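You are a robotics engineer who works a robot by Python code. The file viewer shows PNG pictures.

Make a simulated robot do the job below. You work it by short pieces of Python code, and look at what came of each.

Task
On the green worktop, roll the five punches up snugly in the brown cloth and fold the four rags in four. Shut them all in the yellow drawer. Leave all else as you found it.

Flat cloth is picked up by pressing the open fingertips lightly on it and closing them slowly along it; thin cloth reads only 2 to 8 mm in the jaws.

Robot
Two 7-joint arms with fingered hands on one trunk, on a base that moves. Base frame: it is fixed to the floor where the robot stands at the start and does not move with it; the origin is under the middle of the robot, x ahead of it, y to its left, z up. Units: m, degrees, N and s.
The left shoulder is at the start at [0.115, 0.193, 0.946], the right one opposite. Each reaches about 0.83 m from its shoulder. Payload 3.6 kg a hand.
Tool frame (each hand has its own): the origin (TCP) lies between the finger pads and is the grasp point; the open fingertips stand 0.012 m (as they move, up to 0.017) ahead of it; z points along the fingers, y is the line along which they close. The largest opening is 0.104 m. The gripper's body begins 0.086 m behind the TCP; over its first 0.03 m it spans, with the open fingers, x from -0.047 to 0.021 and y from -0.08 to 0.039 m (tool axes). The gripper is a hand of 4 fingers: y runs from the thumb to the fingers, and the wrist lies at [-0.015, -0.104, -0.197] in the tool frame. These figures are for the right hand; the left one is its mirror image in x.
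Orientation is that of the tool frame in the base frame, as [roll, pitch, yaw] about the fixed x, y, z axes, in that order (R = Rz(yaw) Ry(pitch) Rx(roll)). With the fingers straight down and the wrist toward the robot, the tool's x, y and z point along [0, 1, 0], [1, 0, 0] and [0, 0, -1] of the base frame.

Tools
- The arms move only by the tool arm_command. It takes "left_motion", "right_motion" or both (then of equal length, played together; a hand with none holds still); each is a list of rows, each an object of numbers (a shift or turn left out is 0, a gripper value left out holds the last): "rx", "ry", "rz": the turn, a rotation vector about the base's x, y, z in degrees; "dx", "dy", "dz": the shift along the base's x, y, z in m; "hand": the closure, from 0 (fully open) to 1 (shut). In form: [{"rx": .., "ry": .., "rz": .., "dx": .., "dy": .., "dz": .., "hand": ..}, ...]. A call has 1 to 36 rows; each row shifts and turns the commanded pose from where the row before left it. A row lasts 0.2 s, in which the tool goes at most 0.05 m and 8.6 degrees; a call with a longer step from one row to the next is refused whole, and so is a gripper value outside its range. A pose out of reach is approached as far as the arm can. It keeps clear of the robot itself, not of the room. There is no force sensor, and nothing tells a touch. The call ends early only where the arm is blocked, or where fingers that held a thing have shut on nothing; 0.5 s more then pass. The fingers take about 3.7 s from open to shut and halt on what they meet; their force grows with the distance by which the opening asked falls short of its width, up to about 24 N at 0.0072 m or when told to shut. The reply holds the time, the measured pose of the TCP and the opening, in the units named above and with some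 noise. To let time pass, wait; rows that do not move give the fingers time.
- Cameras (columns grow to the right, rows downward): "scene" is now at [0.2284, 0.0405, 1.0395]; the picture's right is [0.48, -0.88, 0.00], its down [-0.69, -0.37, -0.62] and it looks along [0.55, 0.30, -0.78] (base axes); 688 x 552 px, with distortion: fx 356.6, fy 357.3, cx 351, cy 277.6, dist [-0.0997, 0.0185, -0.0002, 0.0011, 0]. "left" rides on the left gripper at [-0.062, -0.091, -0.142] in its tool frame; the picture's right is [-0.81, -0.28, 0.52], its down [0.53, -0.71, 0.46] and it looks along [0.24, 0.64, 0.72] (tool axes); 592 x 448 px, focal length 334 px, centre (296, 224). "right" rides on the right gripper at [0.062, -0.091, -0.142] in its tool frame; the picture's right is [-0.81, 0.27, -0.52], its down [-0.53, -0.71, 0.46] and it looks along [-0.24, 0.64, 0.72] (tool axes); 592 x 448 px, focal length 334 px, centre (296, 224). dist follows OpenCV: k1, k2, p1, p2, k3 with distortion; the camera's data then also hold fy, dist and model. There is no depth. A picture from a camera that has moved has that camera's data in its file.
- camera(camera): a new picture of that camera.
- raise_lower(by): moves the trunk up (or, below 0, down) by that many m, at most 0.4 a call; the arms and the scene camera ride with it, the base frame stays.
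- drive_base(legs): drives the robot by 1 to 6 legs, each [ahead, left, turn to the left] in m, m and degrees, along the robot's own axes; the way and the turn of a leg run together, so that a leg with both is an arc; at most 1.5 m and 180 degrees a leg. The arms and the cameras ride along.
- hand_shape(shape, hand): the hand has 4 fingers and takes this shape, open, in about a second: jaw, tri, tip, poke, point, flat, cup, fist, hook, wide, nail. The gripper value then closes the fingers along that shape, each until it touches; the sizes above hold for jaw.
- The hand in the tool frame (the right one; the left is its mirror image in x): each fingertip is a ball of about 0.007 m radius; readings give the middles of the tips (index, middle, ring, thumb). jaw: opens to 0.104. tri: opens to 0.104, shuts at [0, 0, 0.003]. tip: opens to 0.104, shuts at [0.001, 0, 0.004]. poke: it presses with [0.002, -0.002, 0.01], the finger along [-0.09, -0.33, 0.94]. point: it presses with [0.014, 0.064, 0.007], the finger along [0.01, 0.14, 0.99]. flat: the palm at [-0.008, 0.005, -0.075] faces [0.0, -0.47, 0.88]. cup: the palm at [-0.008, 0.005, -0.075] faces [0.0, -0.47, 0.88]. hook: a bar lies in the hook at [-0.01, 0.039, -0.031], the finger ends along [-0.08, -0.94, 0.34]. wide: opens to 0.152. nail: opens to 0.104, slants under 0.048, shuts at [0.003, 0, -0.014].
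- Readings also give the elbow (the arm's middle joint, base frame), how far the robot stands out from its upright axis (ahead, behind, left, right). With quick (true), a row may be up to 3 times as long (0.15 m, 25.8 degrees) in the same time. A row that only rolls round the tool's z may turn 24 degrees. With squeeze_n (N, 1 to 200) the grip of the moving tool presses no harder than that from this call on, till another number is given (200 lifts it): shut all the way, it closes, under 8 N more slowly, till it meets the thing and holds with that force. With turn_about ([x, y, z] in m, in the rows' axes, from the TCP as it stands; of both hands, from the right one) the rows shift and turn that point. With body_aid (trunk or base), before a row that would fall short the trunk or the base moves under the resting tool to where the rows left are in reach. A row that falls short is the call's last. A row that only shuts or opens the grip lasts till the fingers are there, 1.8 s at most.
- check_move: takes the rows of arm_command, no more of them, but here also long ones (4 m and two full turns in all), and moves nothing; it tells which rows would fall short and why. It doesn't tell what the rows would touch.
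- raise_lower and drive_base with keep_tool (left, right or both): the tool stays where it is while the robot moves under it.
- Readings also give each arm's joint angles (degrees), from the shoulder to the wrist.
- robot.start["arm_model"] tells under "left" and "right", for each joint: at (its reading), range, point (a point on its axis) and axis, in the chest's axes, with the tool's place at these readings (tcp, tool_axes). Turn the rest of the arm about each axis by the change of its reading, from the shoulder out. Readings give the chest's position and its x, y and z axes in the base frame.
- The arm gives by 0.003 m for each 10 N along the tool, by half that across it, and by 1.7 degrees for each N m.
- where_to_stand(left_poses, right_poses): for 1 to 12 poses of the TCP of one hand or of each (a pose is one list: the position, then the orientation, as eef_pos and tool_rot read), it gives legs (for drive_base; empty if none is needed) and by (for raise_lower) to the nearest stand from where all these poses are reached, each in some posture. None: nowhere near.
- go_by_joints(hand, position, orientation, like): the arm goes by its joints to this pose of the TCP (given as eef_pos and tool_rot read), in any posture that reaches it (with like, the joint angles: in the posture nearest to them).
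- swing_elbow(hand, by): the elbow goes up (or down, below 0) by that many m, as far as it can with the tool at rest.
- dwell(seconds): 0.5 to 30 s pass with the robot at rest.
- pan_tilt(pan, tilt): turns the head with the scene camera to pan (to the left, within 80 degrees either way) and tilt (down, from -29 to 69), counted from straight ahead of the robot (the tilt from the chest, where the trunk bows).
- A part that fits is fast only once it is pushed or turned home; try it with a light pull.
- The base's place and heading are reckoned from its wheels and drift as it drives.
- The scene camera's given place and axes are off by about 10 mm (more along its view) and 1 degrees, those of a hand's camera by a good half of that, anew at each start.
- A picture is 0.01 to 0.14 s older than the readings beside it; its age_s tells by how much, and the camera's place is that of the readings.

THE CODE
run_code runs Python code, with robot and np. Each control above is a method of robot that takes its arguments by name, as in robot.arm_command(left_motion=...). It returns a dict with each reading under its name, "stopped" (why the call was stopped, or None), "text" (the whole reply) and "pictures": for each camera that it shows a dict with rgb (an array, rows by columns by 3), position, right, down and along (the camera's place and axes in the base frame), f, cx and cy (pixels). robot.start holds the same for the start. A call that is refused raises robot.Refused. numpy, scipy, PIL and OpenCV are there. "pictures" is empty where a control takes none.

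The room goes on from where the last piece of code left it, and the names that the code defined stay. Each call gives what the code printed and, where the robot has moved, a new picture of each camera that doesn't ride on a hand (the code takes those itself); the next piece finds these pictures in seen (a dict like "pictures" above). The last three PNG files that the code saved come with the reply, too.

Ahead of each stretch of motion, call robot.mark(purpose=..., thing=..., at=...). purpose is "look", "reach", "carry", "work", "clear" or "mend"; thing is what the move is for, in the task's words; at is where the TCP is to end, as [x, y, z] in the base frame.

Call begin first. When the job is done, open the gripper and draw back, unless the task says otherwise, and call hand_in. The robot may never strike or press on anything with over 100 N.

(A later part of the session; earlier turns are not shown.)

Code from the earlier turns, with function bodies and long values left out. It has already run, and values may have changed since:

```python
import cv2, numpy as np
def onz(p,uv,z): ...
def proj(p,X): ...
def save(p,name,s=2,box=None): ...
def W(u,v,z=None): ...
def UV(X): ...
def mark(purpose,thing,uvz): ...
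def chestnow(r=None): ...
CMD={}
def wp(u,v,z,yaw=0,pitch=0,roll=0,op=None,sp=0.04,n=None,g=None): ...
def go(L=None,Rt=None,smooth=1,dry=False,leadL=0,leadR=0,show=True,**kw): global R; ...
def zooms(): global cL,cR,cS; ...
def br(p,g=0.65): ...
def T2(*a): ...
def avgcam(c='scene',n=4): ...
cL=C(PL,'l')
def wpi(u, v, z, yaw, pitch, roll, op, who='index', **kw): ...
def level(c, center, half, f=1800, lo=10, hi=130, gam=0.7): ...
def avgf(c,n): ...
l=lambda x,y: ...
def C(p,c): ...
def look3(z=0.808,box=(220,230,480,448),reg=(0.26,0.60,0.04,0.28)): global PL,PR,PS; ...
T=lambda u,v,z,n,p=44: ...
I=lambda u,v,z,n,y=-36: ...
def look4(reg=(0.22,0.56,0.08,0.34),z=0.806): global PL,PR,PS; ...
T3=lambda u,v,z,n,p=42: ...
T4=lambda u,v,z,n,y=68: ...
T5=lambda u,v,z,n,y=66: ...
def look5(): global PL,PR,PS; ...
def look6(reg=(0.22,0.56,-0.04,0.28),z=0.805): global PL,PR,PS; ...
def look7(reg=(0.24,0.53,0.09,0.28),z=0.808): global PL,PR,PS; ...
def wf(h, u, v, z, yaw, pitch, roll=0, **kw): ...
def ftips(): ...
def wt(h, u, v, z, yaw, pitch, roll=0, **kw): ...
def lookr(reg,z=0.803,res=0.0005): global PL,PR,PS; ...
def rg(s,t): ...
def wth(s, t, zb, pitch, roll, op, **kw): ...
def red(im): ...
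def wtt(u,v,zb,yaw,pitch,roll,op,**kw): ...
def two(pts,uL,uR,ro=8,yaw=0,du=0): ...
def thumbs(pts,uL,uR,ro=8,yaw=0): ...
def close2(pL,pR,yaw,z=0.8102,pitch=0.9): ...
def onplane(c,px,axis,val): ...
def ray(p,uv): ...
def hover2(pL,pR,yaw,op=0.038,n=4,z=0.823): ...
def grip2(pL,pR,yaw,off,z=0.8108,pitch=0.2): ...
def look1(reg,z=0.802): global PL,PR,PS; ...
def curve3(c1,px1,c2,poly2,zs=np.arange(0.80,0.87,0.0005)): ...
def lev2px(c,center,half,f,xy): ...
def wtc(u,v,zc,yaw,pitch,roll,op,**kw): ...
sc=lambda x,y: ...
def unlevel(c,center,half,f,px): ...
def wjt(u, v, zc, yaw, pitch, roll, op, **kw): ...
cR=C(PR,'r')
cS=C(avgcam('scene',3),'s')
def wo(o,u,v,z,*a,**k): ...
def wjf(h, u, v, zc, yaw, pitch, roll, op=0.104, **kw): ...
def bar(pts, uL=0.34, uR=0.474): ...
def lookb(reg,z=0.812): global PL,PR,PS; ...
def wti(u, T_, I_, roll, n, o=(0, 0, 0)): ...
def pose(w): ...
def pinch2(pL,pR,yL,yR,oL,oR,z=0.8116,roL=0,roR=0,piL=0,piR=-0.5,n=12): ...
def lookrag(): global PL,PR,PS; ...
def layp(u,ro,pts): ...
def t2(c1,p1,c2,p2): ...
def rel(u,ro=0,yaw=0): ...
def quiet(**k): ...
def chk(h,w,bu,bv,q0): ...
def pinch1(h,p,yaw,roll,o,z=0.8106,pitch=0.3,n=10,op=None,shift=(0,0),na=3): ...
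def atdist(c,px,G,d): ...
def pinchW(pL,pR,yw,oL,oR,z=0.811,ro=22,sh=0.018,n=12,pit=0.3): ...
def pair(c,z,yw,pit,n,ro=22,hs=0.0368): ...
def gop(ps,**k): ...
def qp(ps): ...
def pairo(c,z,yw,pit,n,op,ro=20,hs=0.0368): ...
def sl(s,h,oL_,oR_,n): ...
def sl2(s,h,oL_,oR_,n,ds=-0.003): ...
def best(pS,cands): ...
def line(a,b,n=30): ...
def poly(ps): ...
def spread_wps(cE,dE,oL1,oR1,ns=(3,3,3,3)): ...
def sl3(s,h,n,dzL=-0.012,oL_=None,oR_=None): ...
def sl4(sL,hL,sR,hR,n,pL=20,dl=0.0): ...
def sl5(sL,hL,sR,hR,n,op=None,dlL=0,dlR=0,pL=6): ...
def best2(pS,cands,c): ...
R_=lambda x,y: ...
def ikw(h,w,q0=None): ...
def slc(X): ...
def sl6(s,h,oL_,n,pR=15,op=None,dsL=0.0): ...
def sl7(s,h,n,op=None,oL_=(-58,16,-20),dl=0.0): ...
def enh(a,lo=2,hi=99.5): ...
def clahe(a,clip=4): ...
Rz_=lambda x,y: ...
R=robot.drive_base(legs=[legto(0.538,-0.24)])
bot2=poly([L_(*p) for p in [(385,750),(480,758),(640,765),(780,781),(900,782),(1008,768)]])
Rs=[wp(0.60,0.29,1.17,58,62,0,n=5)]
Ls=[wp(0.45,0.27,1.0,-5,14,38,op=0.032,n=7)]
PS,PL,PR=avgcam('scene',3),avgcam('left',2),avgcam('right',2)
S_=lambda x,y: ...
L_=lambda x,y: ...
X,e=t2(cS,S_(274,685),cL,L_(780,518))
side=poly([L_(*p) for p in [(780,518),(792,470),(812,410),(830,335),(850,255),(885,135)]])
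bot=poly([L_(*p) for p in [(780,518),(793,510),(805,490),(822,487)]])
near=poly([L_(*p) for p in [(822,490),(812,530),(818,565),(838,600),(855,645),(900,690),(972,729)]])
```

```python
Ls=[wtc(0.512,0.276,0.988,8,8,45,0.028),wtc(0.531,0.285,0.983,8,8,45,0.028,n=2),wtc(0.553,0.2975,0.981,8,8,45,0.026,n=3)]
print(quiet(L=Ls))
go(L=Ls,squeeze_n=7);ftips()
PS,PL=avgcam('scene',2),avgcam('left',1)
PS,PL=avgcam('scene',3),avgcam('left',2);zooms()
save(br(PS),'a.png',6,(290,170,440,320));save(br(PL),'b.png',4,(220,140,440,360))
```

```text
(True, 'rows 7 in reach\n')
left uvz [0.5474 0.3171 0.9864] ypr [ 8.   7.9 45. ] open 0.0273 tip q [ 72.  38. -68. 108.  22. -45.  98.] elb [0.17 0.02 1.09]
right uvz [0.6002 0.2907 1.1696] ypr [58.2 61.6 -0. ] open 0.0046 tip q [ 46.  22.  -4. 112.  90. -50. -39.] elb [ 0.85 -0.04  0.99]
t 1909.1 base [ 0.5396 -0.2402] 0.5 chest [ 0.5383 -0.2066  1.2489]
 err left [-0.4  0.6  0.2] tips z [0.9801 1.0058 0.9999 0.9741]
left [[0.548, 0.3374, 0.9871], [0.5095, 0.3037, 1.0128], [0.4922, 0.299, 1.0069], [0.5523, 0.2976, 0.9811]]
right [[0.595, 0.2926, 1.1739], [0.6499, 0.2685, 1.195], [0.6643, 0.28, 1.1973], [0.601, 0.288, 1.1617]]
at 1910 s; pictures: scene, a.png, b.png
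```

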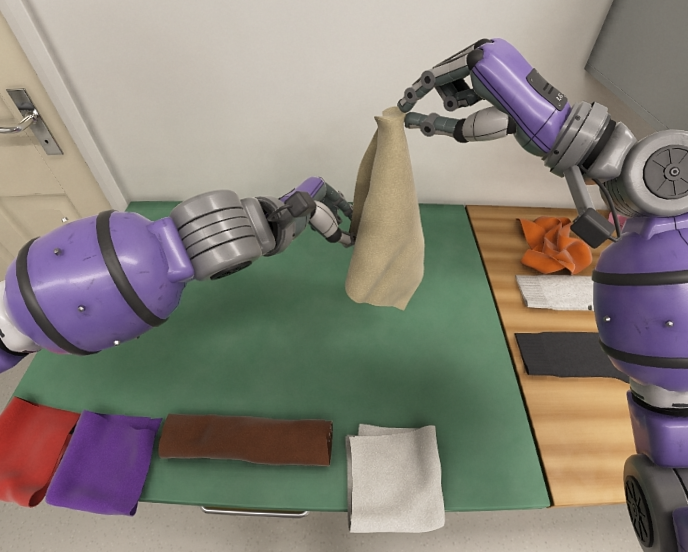

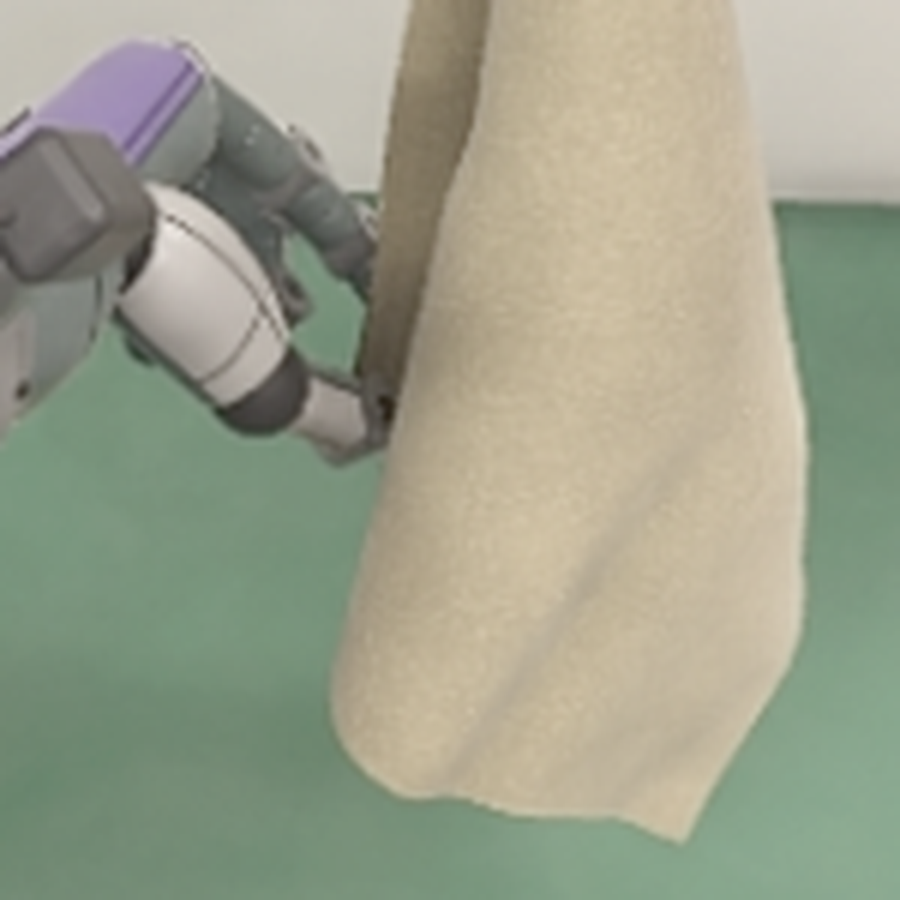

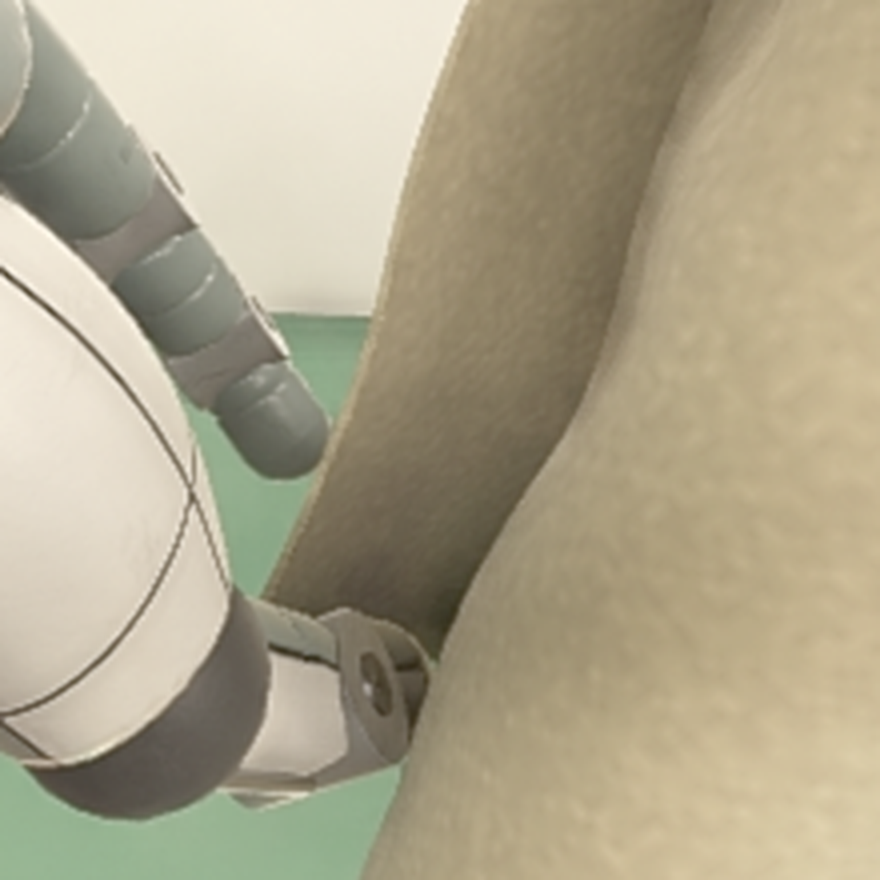

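```python
side=poly([(220+x/4,140+y/4) for x,y in [(265,595),(300,525),(340,425),(372,325),(400,200),(430,100)]])
ed=[best2((290+x/6,170+y/6),side,cL) for x,y in [(357,372),(366,330),(376,260),(384,180)]];print(ed)
E0=ed[0][1];print('bottom edge z at thumb ~',UV(onz(cL,np.array([220+440/4,140+655/4]),0.966).ravel()))
G_=np.array([E0[0]+0.0145,E0[1]+0.006,0.9835]);print(G_)
assert abs(G_[0]-0.552)<0.008
try: go(L=[wp(*G_,10,8,45,g=1,n=8),wp(*G_,10,8,45,g=1,n=2)],smooth=0,squeeze_n=7)
except RuntimeError as e: print(e)
ftips()
PS,PL=avgcam('scene',2),avgcam('left',1)
PS,PL=avgcam('scene',3),avgcam('left',2);zooms()
save(br(PS),'a.png',6,(290,170,440,320));save(br(PL),'b.png',4,(220,140,440,360))
```

```text
[(0.0001, array([0.538, 0.304, 0.991]), array([287.2, 286.9])), (0.0001, array([0.54 , 0.303, 1.005]), array([296.4, 267.8])), (0.0001, array([0.542, 0.303, 1.025]), array([309.4, 232.5])), (0.0001, array([0.543, 0.307, 1.045]), array([320.3, 189.1]))]
bottom edge z at thumb ~ [0.5683 0.3133 0.966 ]
[0.5525 0.31   0.9835]
left uvz [0.5524 0.3107 0.9833] ypr [10.   7.9 45.1] open 0.0 tip q [ 70.  37. -67. 110.  17. -48. 101.] elb [0.18 0.02 1.08]
right uvz [0.6003 0.2908 1.1696] ypr [58.2 61.6 -0. ] open 0.0046 tip q [ 46.  22.  -4. 112.  90. -50. -39.] elb [ 0.85 -0.04  0.99]
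t 1912.2 base [ 0.5397 -0.2402] 0.5 chest [ 0.5385 -0.2066  1.2489]
 err left [-0.1  0.7 -0.2] tips z [0.975  1.0033 0.9967 0.9718]
left [[0.5562, 0.3178, 0.982], [0.5148, 0.2968, 1.0103], [0.4978, 0.2906, 1.0037], [0.5565, 0.3042, 0.9788]]
right [[0.5951, 0.2927, 1.1739], [0.6501, 0.2686, 1.195], [0.6644, 0.2801, 1.1973], [0.6006, 0.2898, 1.1612]]
at 1918 s; pictures: scene, a.png, b.png
```

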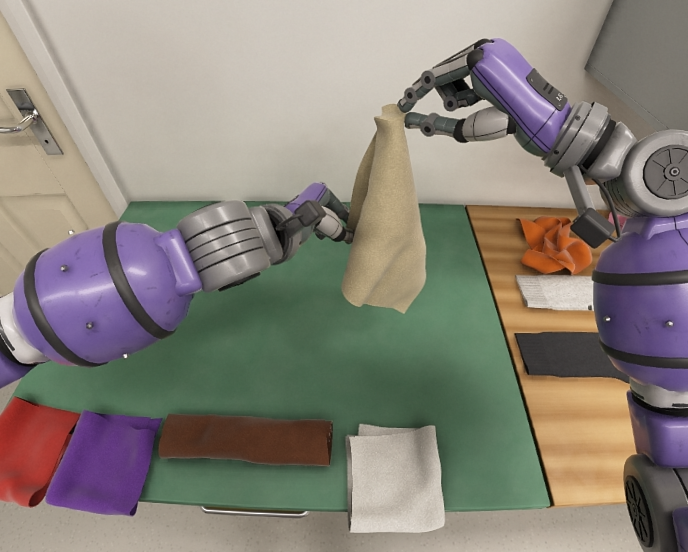

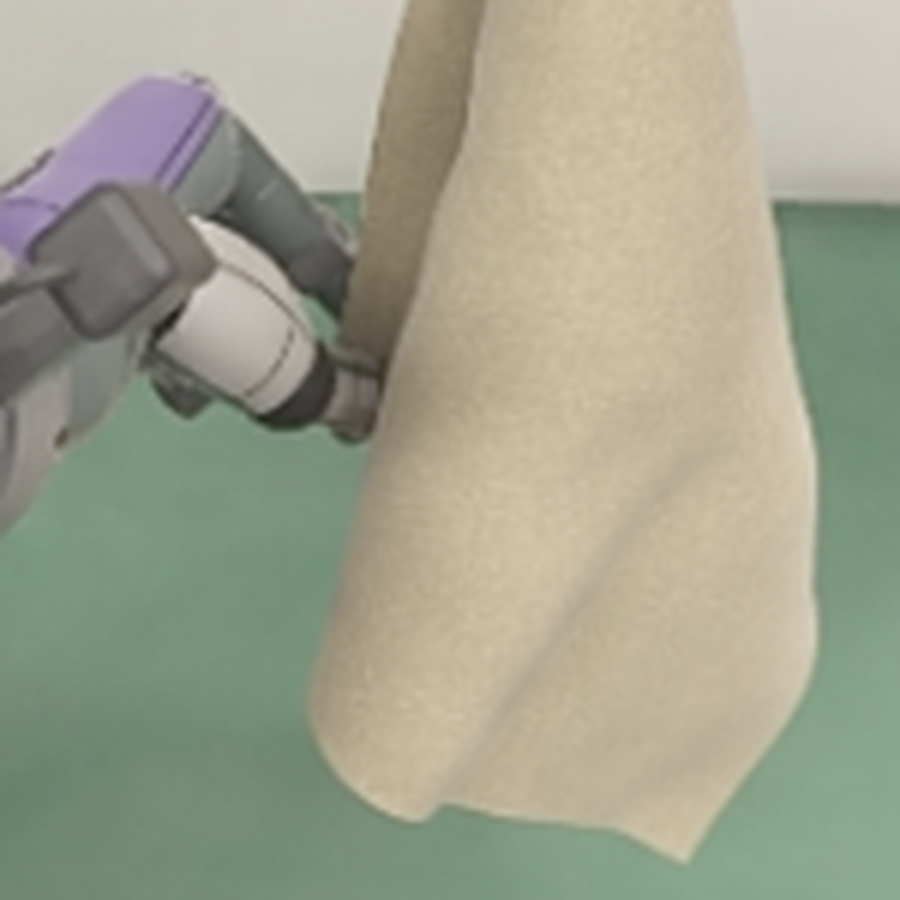

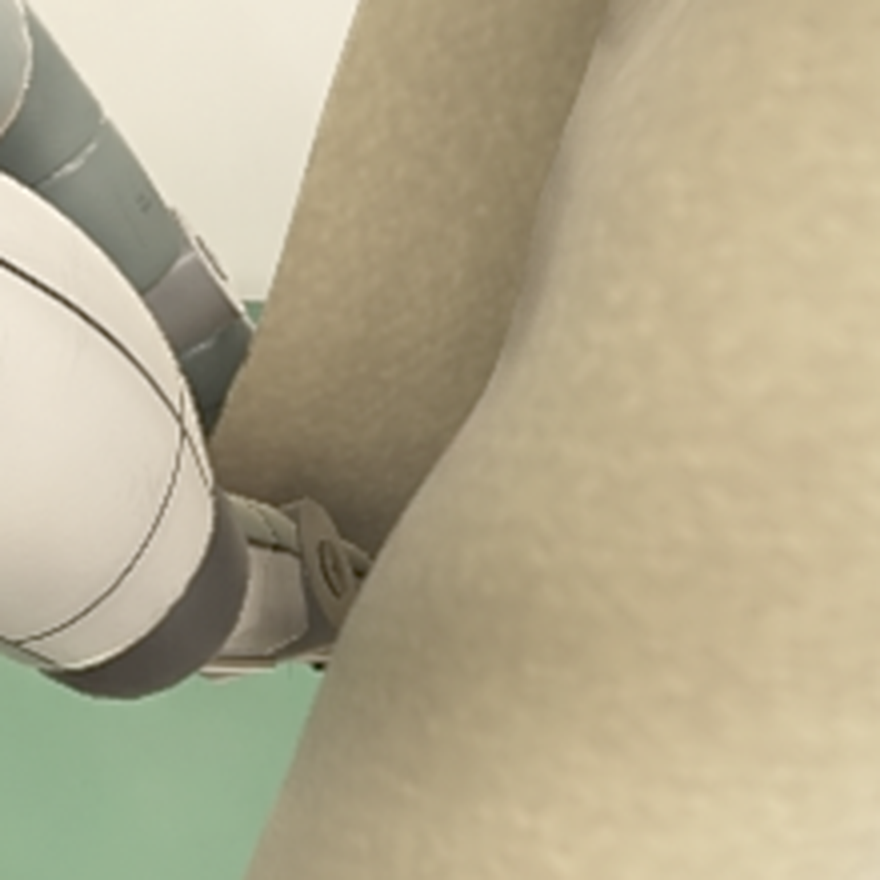

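```python
ang=np.radians(-70);lv=np.array([np.cos(ang),np.sin(ang)]);nv=np.array([-np.sin(ang),np.cos(ang)]);hs=0.0965
c0=np.array([0.56,0.32]);oL1,oR1=(-64,18,-22),(80,18,48)
c_,A_=chestnow()
Ls,Rs=spread_wps(np.r_[c0,1.08],np.r_[-lv*2*hs,0],oL1,oR1,ns=(4,4,4,4))
ok=quiet(L=Ls,Rt=Rs);print(ok)
for s,h,o in [(0,0.278,oR1),(-0.15,0.105,(80,14,45)),(-0.02,0.025,(32,30,10))]:
    a,b=sl(s,h,oL1,o,1);print(s,ikw('left',a),ikw('right',b))
assert ok[0]
mark('work','cream rag',(*c0,1.08))
go(L=Ls,Rt=Rs,squeeze_n=7)
PS,PL,PR=avgcam('scene',3),avgcam('left',1),avgcam('right',1)
PS,PL,PR=avgcam('scene',3),avgcam('left',2),avgcam('right',2);zooms()
save(br(PS),'a.png',3,(250,100,520,380));save(br(PL),'b.png',1.5);save(br(PR),'c.png',1.5)
```

```text
(True, 'rows 16 in reach\n')
0 (array([ 87.,  26., -56.,  85.,  61., -51., -20.]), np.float64(0.0)) (array([ 62.,  53., -49., 139.,  29., -49.,  -7.]), np.float64(0.0))
-0.15 (array([ 53.,  38., -35.,  88.,  71., -42., -52.]), np.float64(0.0)) (array([ 41.,  24., -64., 121.,  -8., -50.,  -9.]), np.float64(0.0))
-0.02 (array([ 64.,  20., -54.,  63.,  69., -26., -52.]), np.float64(0.0)) (array([ 24.,  30., -45., 111., -21., -35.,  40.]), np.float64(0.0))
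left uvz [0.5269 0.4116 1.0804] ypr [-64.1  18.1 -22.1] open 0.0 tip q [109.  32. -90.  85.  74. -31.  -8.] elb [0.2  0.09 1.23]
right uvz [0.5924 0.2301 1.0798] ypr [80.2 18.  47.8] open 0.0046 tip q [ 42.  34. -24. 139.  37. -63. -32.] elb [ 0.9  -0.06  1.01]
t 1925.6 base [ 0.5397 -0.2402] 0.5 chest [ 0.5385 -0.2069  1.2494]
 err left [-0.1  1.   0.4] tips z [1.0706 1.1271 1.1388 1.0705]
 err right [-0.6  0.7 -0.2] tips z [1.0723 1.1151 1.1311 1.0679]
at 1927 s; pictures: scene, a.png, b.png, c.png
```

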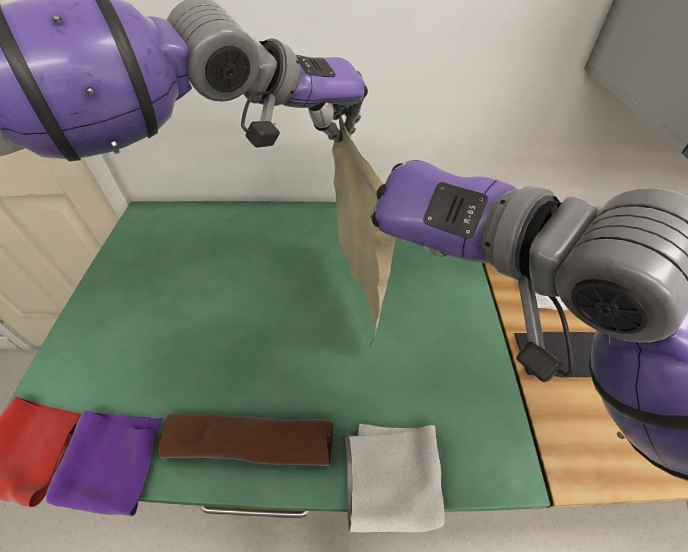

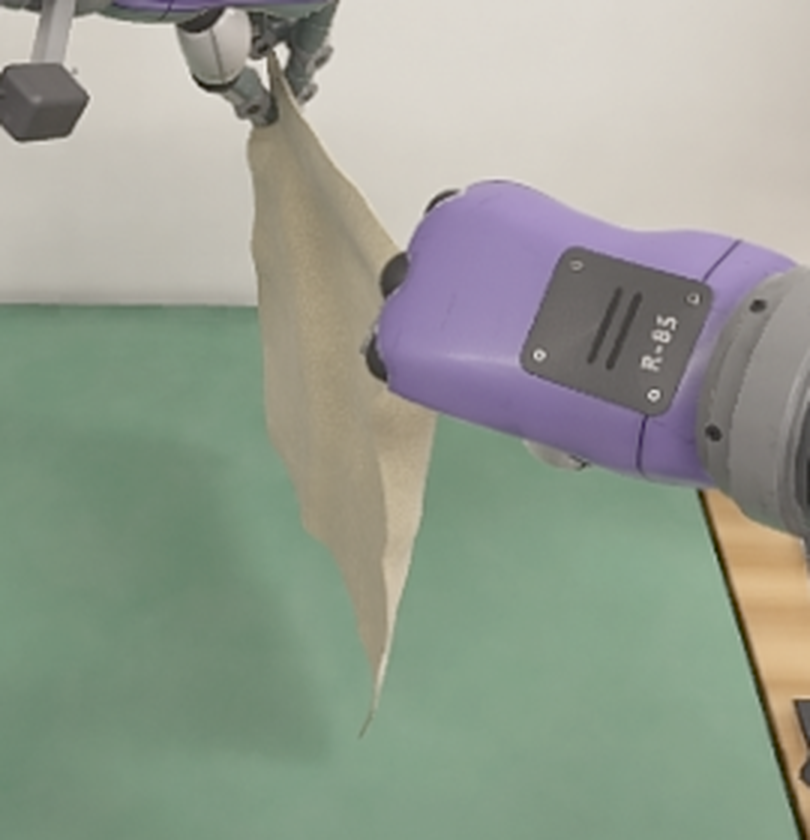

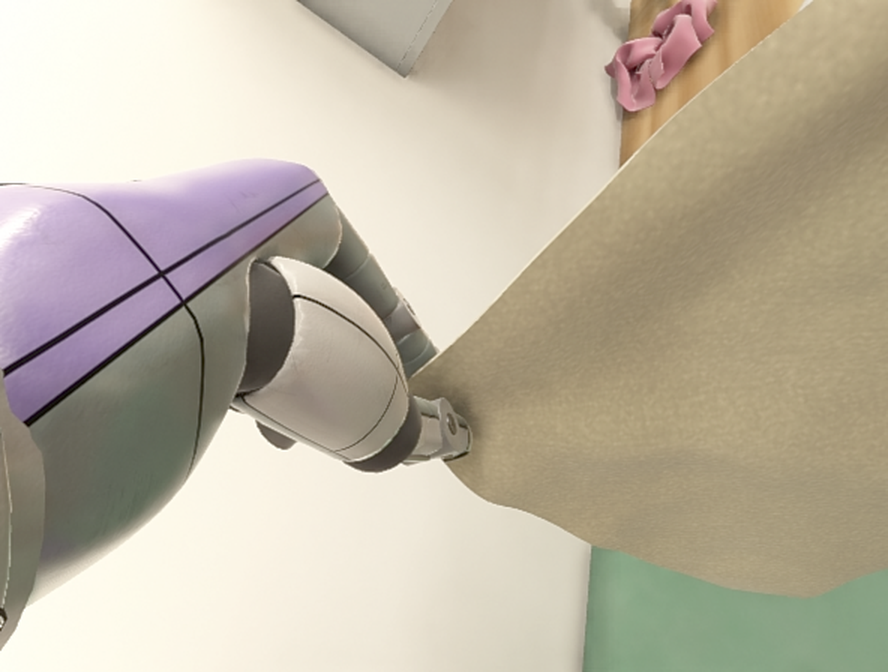

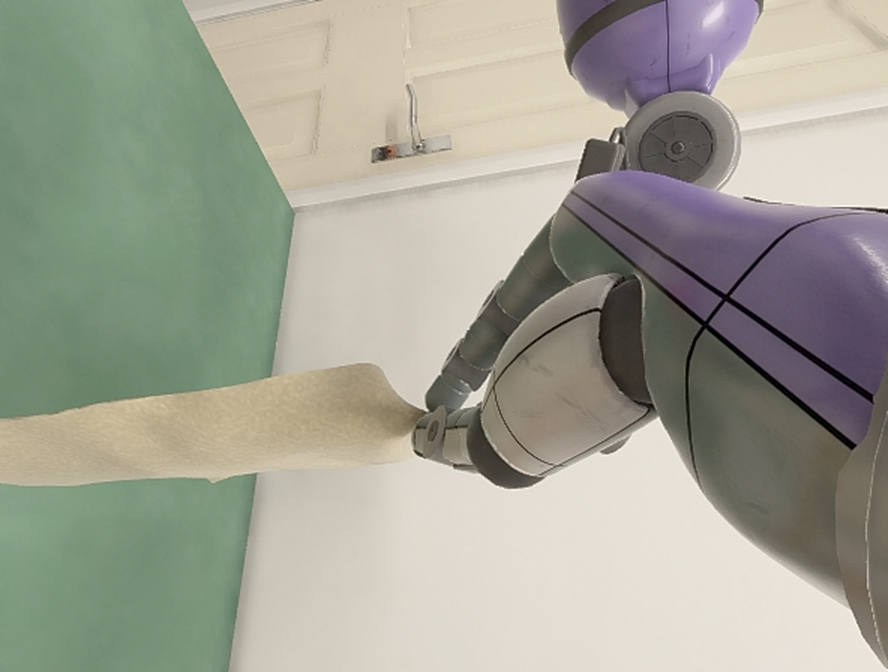

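```python
gl=W(0.528,0.413,1.078);gr=W(0.591,0.232,1.077)
def slc(X): return np.round([(X[:2]-c0)@nv,(X[:2]-c0)@lv,X[2]],3)
for d in (0.22,0.23,0.24,0.25): print('near',d,slc(atdist(cS,(370,346),gr,d)[1]),'far',slc(atdist(cR,(143,321),gl,d)[1]), proj(cS,W(*atdist(cR,(143,321),gl,d)[1])))
for p in [(339,240),(351,275),(359,281),(366,302),(376,326)]:
    print(p,slc(UV(onz(cS,np.array(p,float),0.85).ravel())))
side=poly([(x/1.5,y/1.5) for x,y in [(385,380),(372,364),(300,373),(200,392),(100,403),(50,415),(0,420)]])
for p in [(382,410),(382,470),(386,530),(386,600),(381,660)]:
    e,X,_=best2((250+p[0]/3,100+p[1]/3),side,cR);print('edge',p,e,slc(X))
save(br(PS),'a.png',7,(325,200,410,355))
```

```text
near 0.22 [-0.029  0.118  0.86 ] far [ 0.005 -0.128  0.86 ] [[341.8656 234.0155]]
near 0.23 [-0.027  0.112  0.849] far [ 0.004 -0.141  0.852] [[339.6034 232.8147]]
near 0.24 [-0.024  0.106  0.838] far [ 0.004 -0.154  0.844] [[337.4299 231.6612]]
near 0.25 [-0.022  0.101  0.828] far [ 0.004 -0.166  0.837] [[335.7926 230.5278]]
(339, 240) [-0.002 -0.124  0.85 ]
(351, 275) [-0.009 -0.032  0.85 ]
(359, 281) [ 0.    -0.014  0.85 ]
(366, 302) [-0.004  0.032  0.85 ]
(376, 326) [-0.005  0.082  0.85 ]
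edge (382, 410) 0.0001 [-0.021  0.091  1.055]
edge (382, 470) 0.0 [-0.023  0.098  1.031]
edge (386, 530) 0.0001 [-0.021  0.103  0.999]
edge (386, 600) 0.0 [-0.019  0.109  0.959]
edge (381, 660) 0.0024 [-0.019  0.11   0.916]
at 1927 s; pictures: a.png
```

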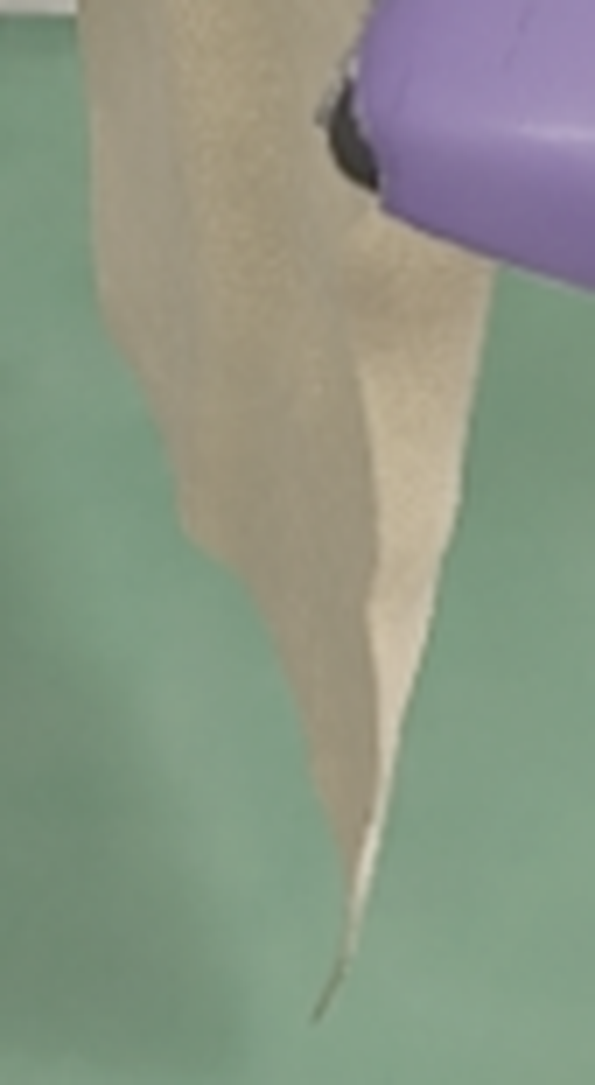

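```python
hs=0.097
ps=[sl3(s,h,n,-0.009,oL1,(80,p,r)) for s,h,n,p,r in [(0.045,0.26,2,18,48),(0.03,0.238,2,17,48),(-0.01,0.226,3,16,47),(-0.05,0.21,2,15,46),(-0.10,0.165,3,14,45),(-0.152,0.111,4,13,44)]]
print(qp(ps))
mark('work','cream rag',(*(c0-0.15*nv),0.91))
gop(ps,squeeze_n=7)
lookr((0.32,0.72,0.12,0.52),res=0.0006)
```

```text
(True, 'rows 16 in reach\n')
left uvz [0.3836 0.359  0.9046] ypr [-64.   18.2 -21.9] open 0.0 tip q [ 91.  51. -97.  88.  98. -10. -46.] elb [0.12 0.01 1.16]
right uvz [0.4492 0.1768 0.9134] ypr [80.1 12.8 44.2] open 0.0046 tip q [ 26.  12. -47. 122.   0. -53. -35.] elb [ 0.78 -0.14  0.94]
t 1930.4 base [ 0.5396 -0.2402] 0.5 chest [ 0.5382 -0.207   1.2495]
 err left [-0.4 -0.1  0.6] tips z [0.8948 0.9513 0.9629 0.8947]
 err right [-1.1 -0.1  0.4] tips z [0.9046 0.9524 0.9685 0.902 ]
at 1931 s; pictures: scene, a.png, b.png, c.png
```

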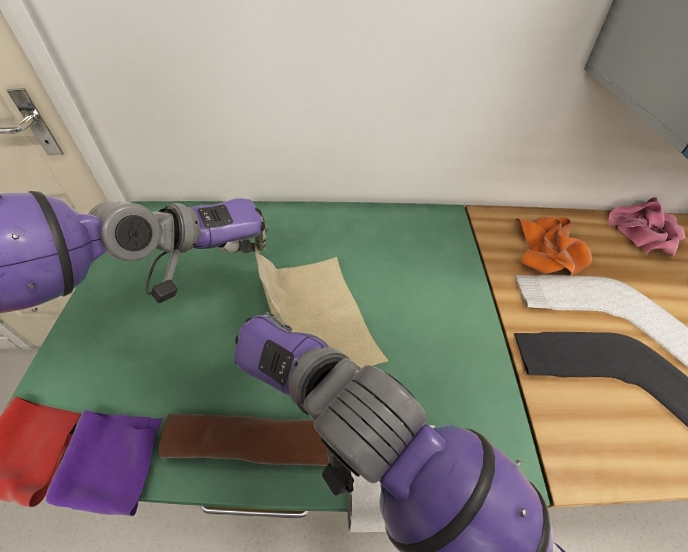

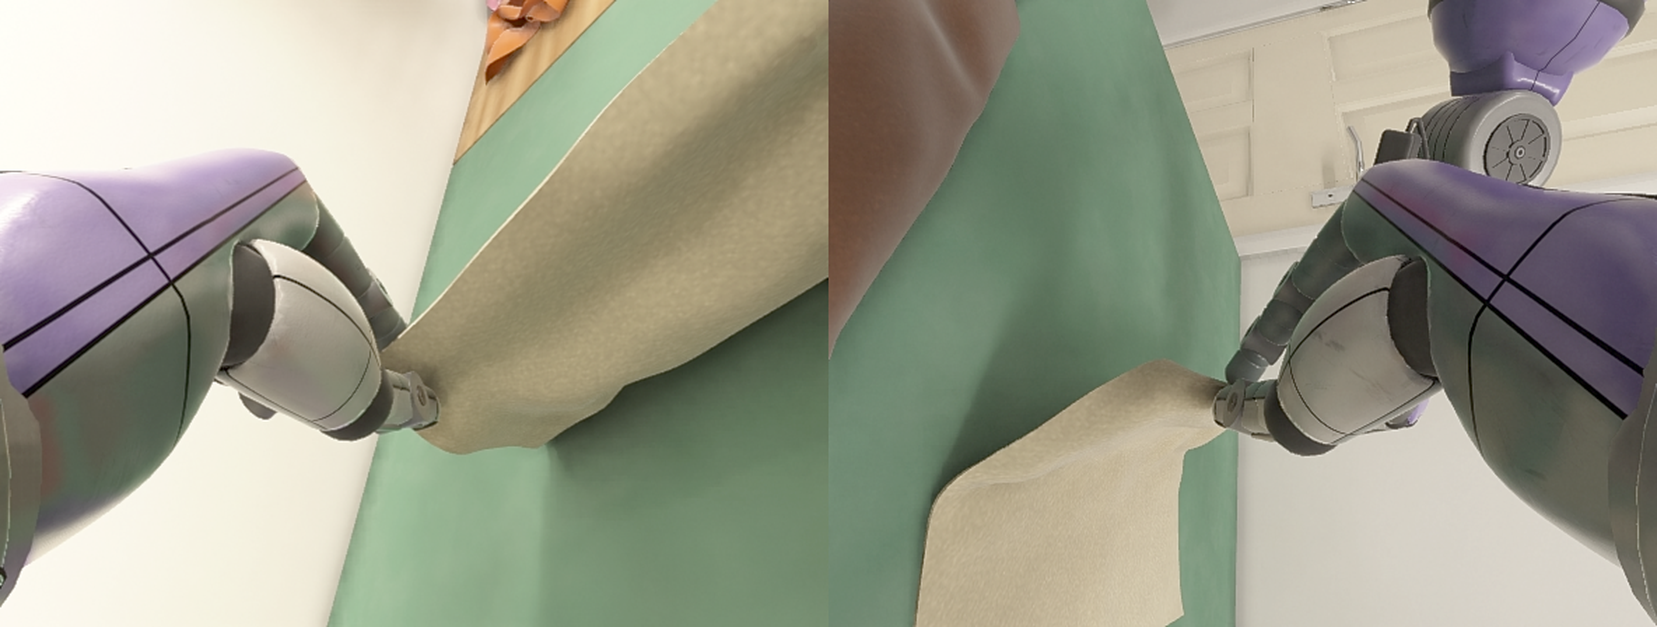

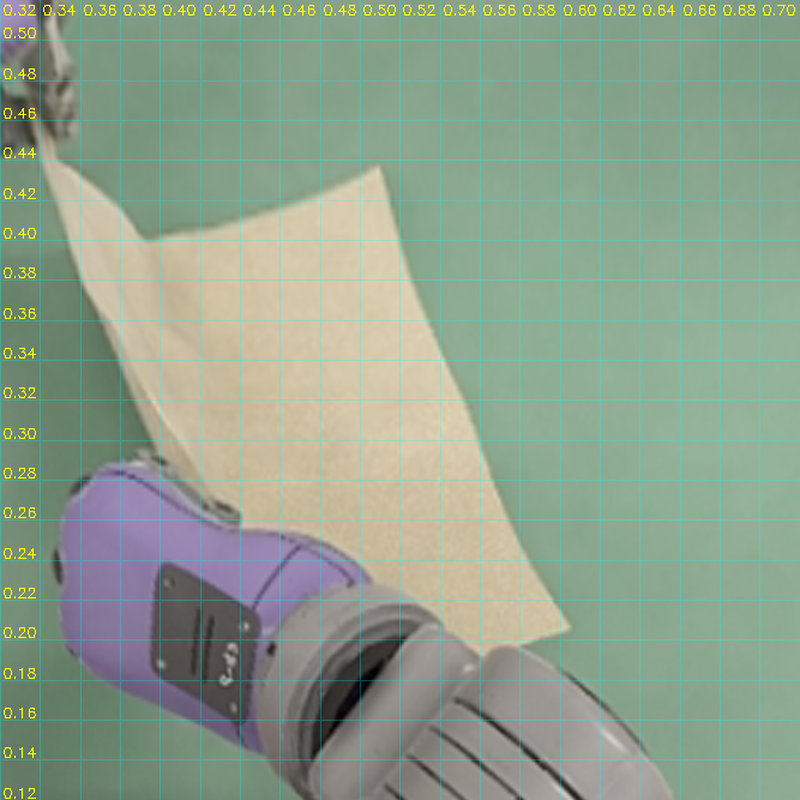

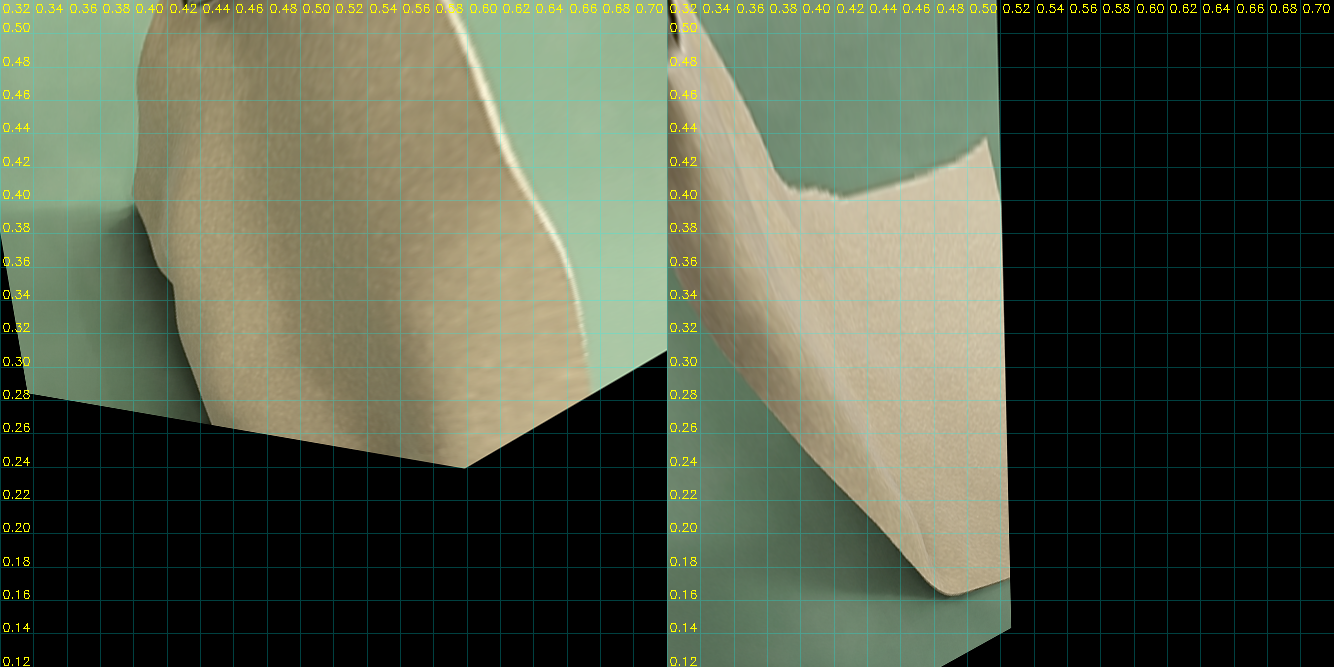

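```python
F_=np.array([0.510,0.436]);N_=np.array([0.605,0.205]);lv=(N_-F_)/np.linalg.norm(N_-F_);nv=np.array([-lv[1],lv[0]])
for h in ('left','right'):
    d=UV(CMD[h][0])[:2]-F_;print(h,d@lv,d@nv)
def sl8(sL,hL,sR,hR,n,pL,oR_,lL=0.015,dl=0.0,op=None):
    return wp(*(F_+lL*lv+sL*nv),0.802+hL,-66,pL,-19,n=n,op=op),wp(*(F_+(lL+0.1945+dl)*lv+sR*nv),0.802+hR,*oR_,n=n,op=op)
ps=[sl8(-0.141,0.086,-0.146,0.094,2,16,(74,15,40),0.019),sl8(-0.112,0.081,-0.111,0.088,2,13,(64,19,33),0.017),sl8(-0.064,0.057,-0.056,0.063,3,10,(50,24,23),0.015,0.001),sl8(-0.026,0.028,-0.014,0.030,4,6,(34,30,10),0.014,0.002)]
print(qp(ps))
mark('work','cream rag',(*(F_+0.11*lv-0.02*nv),0.83))
gop(ps,squeeze_n=7)
lookr((0.34,0.68,0.13,0.47),res=0.0005)
```

```text
left 0.023134875250585874 -0.14576354111026987
right 0.21697099987843146 -0.15373579231418213
(True, 'rows 11 in reach\n')
left uvz [0.4904 0.4137 0.8303] ypr [-66.    5.9 -19. ] open 0.0 tip q [ 90.  20. -99.  54. 100. -20. -48.] elb [0.26 0.09 1.13]
right uvz [0.5768 0.2364 0.8315] ypr [34.  29.9 10.1] open 0.0052 tip q [ 14.  13. -23. 110.   8. -31.  -8.] elb [ 0.79 -0.19  0.94]
t 1933.4 base [ 0.5397 -0.2402] 0.5 chest [ 0.5384 -0.2068  1.2494]
 err left [-0.9  0.6  0.3] tips z [0.8195 0.8806 0.8928 0.8215]
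 err right [-0.3  0.4 -0.5] tips z [0.8242 0.8748 0.8826 0.8196]
at 1934 s; pictures: scene, a.png, b.png, c.png
```

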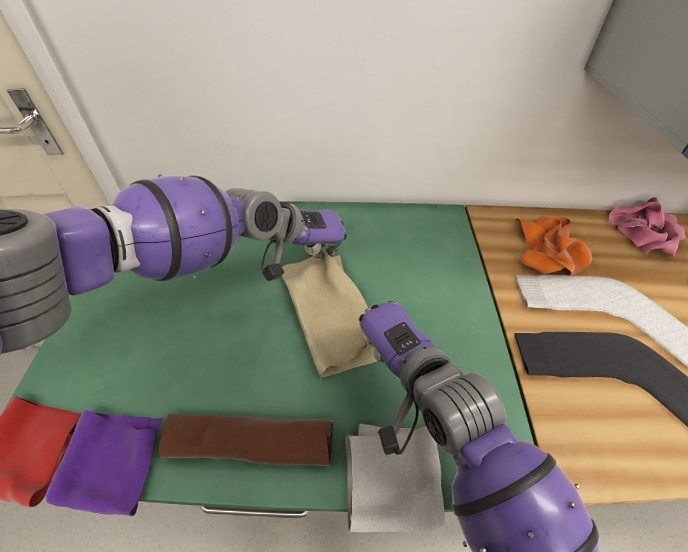

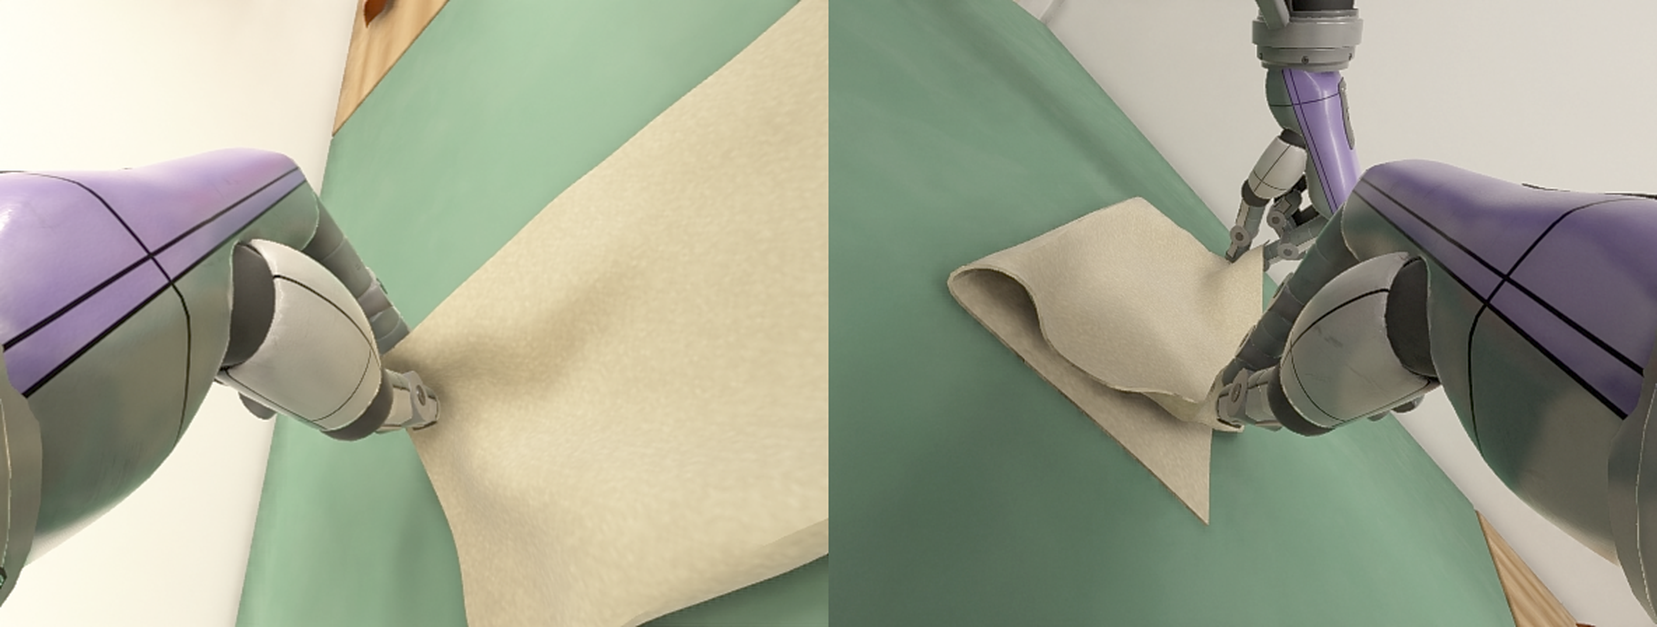

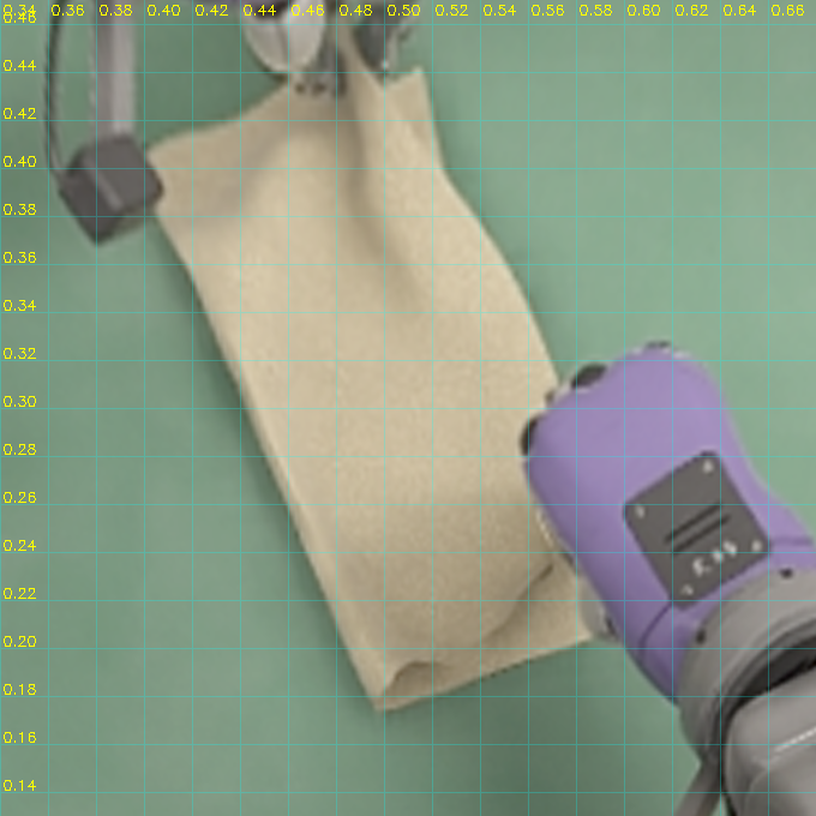

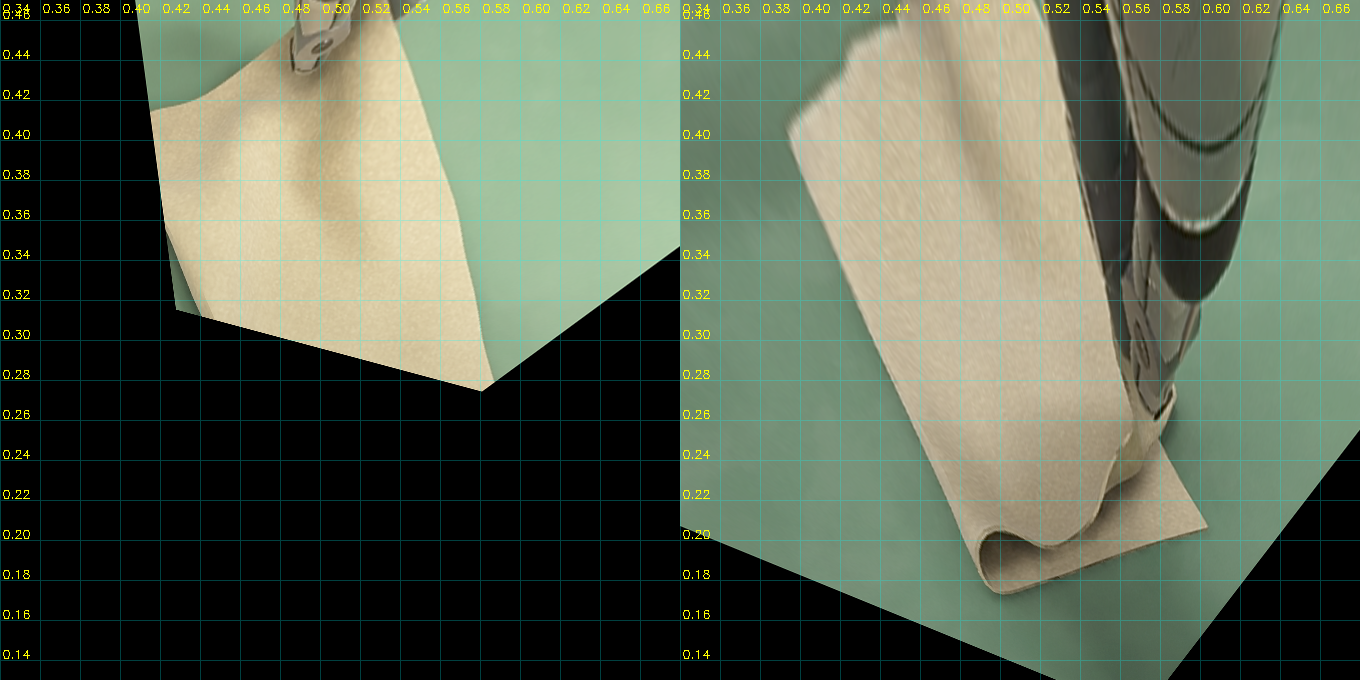

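```python
I0=np.array([0.574,0.241])
La=[sl8(-0.022,0.020,0,0,2,6,(34,30,10),0.013)[0],sl8(-0.010,0.020,0,0,6,6,(34,30,10),0.013,op=0.026)[0]]
Ra=[wp(0.578,0.235,0.825,34,26,8,n=2),wpi(*I0,0.822,32,14,4,0.022,n=6)]
Lb=[sl8(0.014,0.022,0,0,3,6,(34,30,10),0.011,op=0.026)[0],sl8(0.035,0.05,0,0,3,6,(34,30,10),0.011,op=0.034)[0]]
Rb=[wpi(0.588,0.216,0.817,32,10,2,0.022,n=3),wpi(0.603,0.197,0.822,32,10,0,0.026,n=1),wp(0.628,0.185,0.855,30,10,-4,op=0.034,n=2)]
print(quiet(L=La+Lb,Rt=Ra+Rb))
mark('clear','cream rag',(0.59,0.30,0.855))
try: go(L=La,Rt=Ra,smooth=0,squeeze_n=7,show=False)
except RuntimeError as e: print(e)
go(L=Lb,Rt=Rb,squeeze_n=7)
lookr((0.34,0.68,0.13,0.47),res=0.0005)
```

```text
(True, 'rows 14 in reach\n')
STOPPED: stopped in row 1 (right hand): the held thing left the tool; the commanded pose is now the measured one
left uvz [0.4928 0.4146 0.8269] ypr [-66.1   5.9 -19. ] open 0.0 tip q [ 90.  19. -99.  53. 100. -20. -49.] elb [0.27 0.09 1.13]
right uvz [0.5776 0.236  0.8292] ypr [34.  28.6  9.1] open 0.0 tip q [ 15.  14. -23. 110.   9. -33.  -8.] elb [ 0.79 -0.19  0.94]
t 1934.7 base [ 0.5397 -0.2402] 0.5 chest [ 0.5387 -0.2066  1.2494]
stopped: stopped in row 1 (right hand): the held thing left the tool; the commanded pose is now the measured one
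left uvz [0.5461 0.4395 0.8522] ypr [-66.    5.8 -19. ] open 0.0339 tip q [ 91.   8. -95.  40. 101. -26. -51.] elb [0.33 0.1  1.13]
right uvz [0.6274 0.1847 0.8556] ypr [30.2 10.  -4.2] open 0.0328 tip q [ 18.  22. -17. 122.  28. -65.  -2.] elb [ 0.84 -0.17  0.95]
t 1937.2 base [ 0.5397 -0.2402] 0.5 chest [ 0.5385 -0.2068  1.2494]
 err left [-0.4  0.3  0.2] tips z [0.8436 0.8929 0.9057 0.8397]
 err right [-0.6 -0.3  0.6] tips z [0.8486 0.8938 0.8997 0.8421]
at 1937 s; pictures: scene, a.png, b.png, c.png
```

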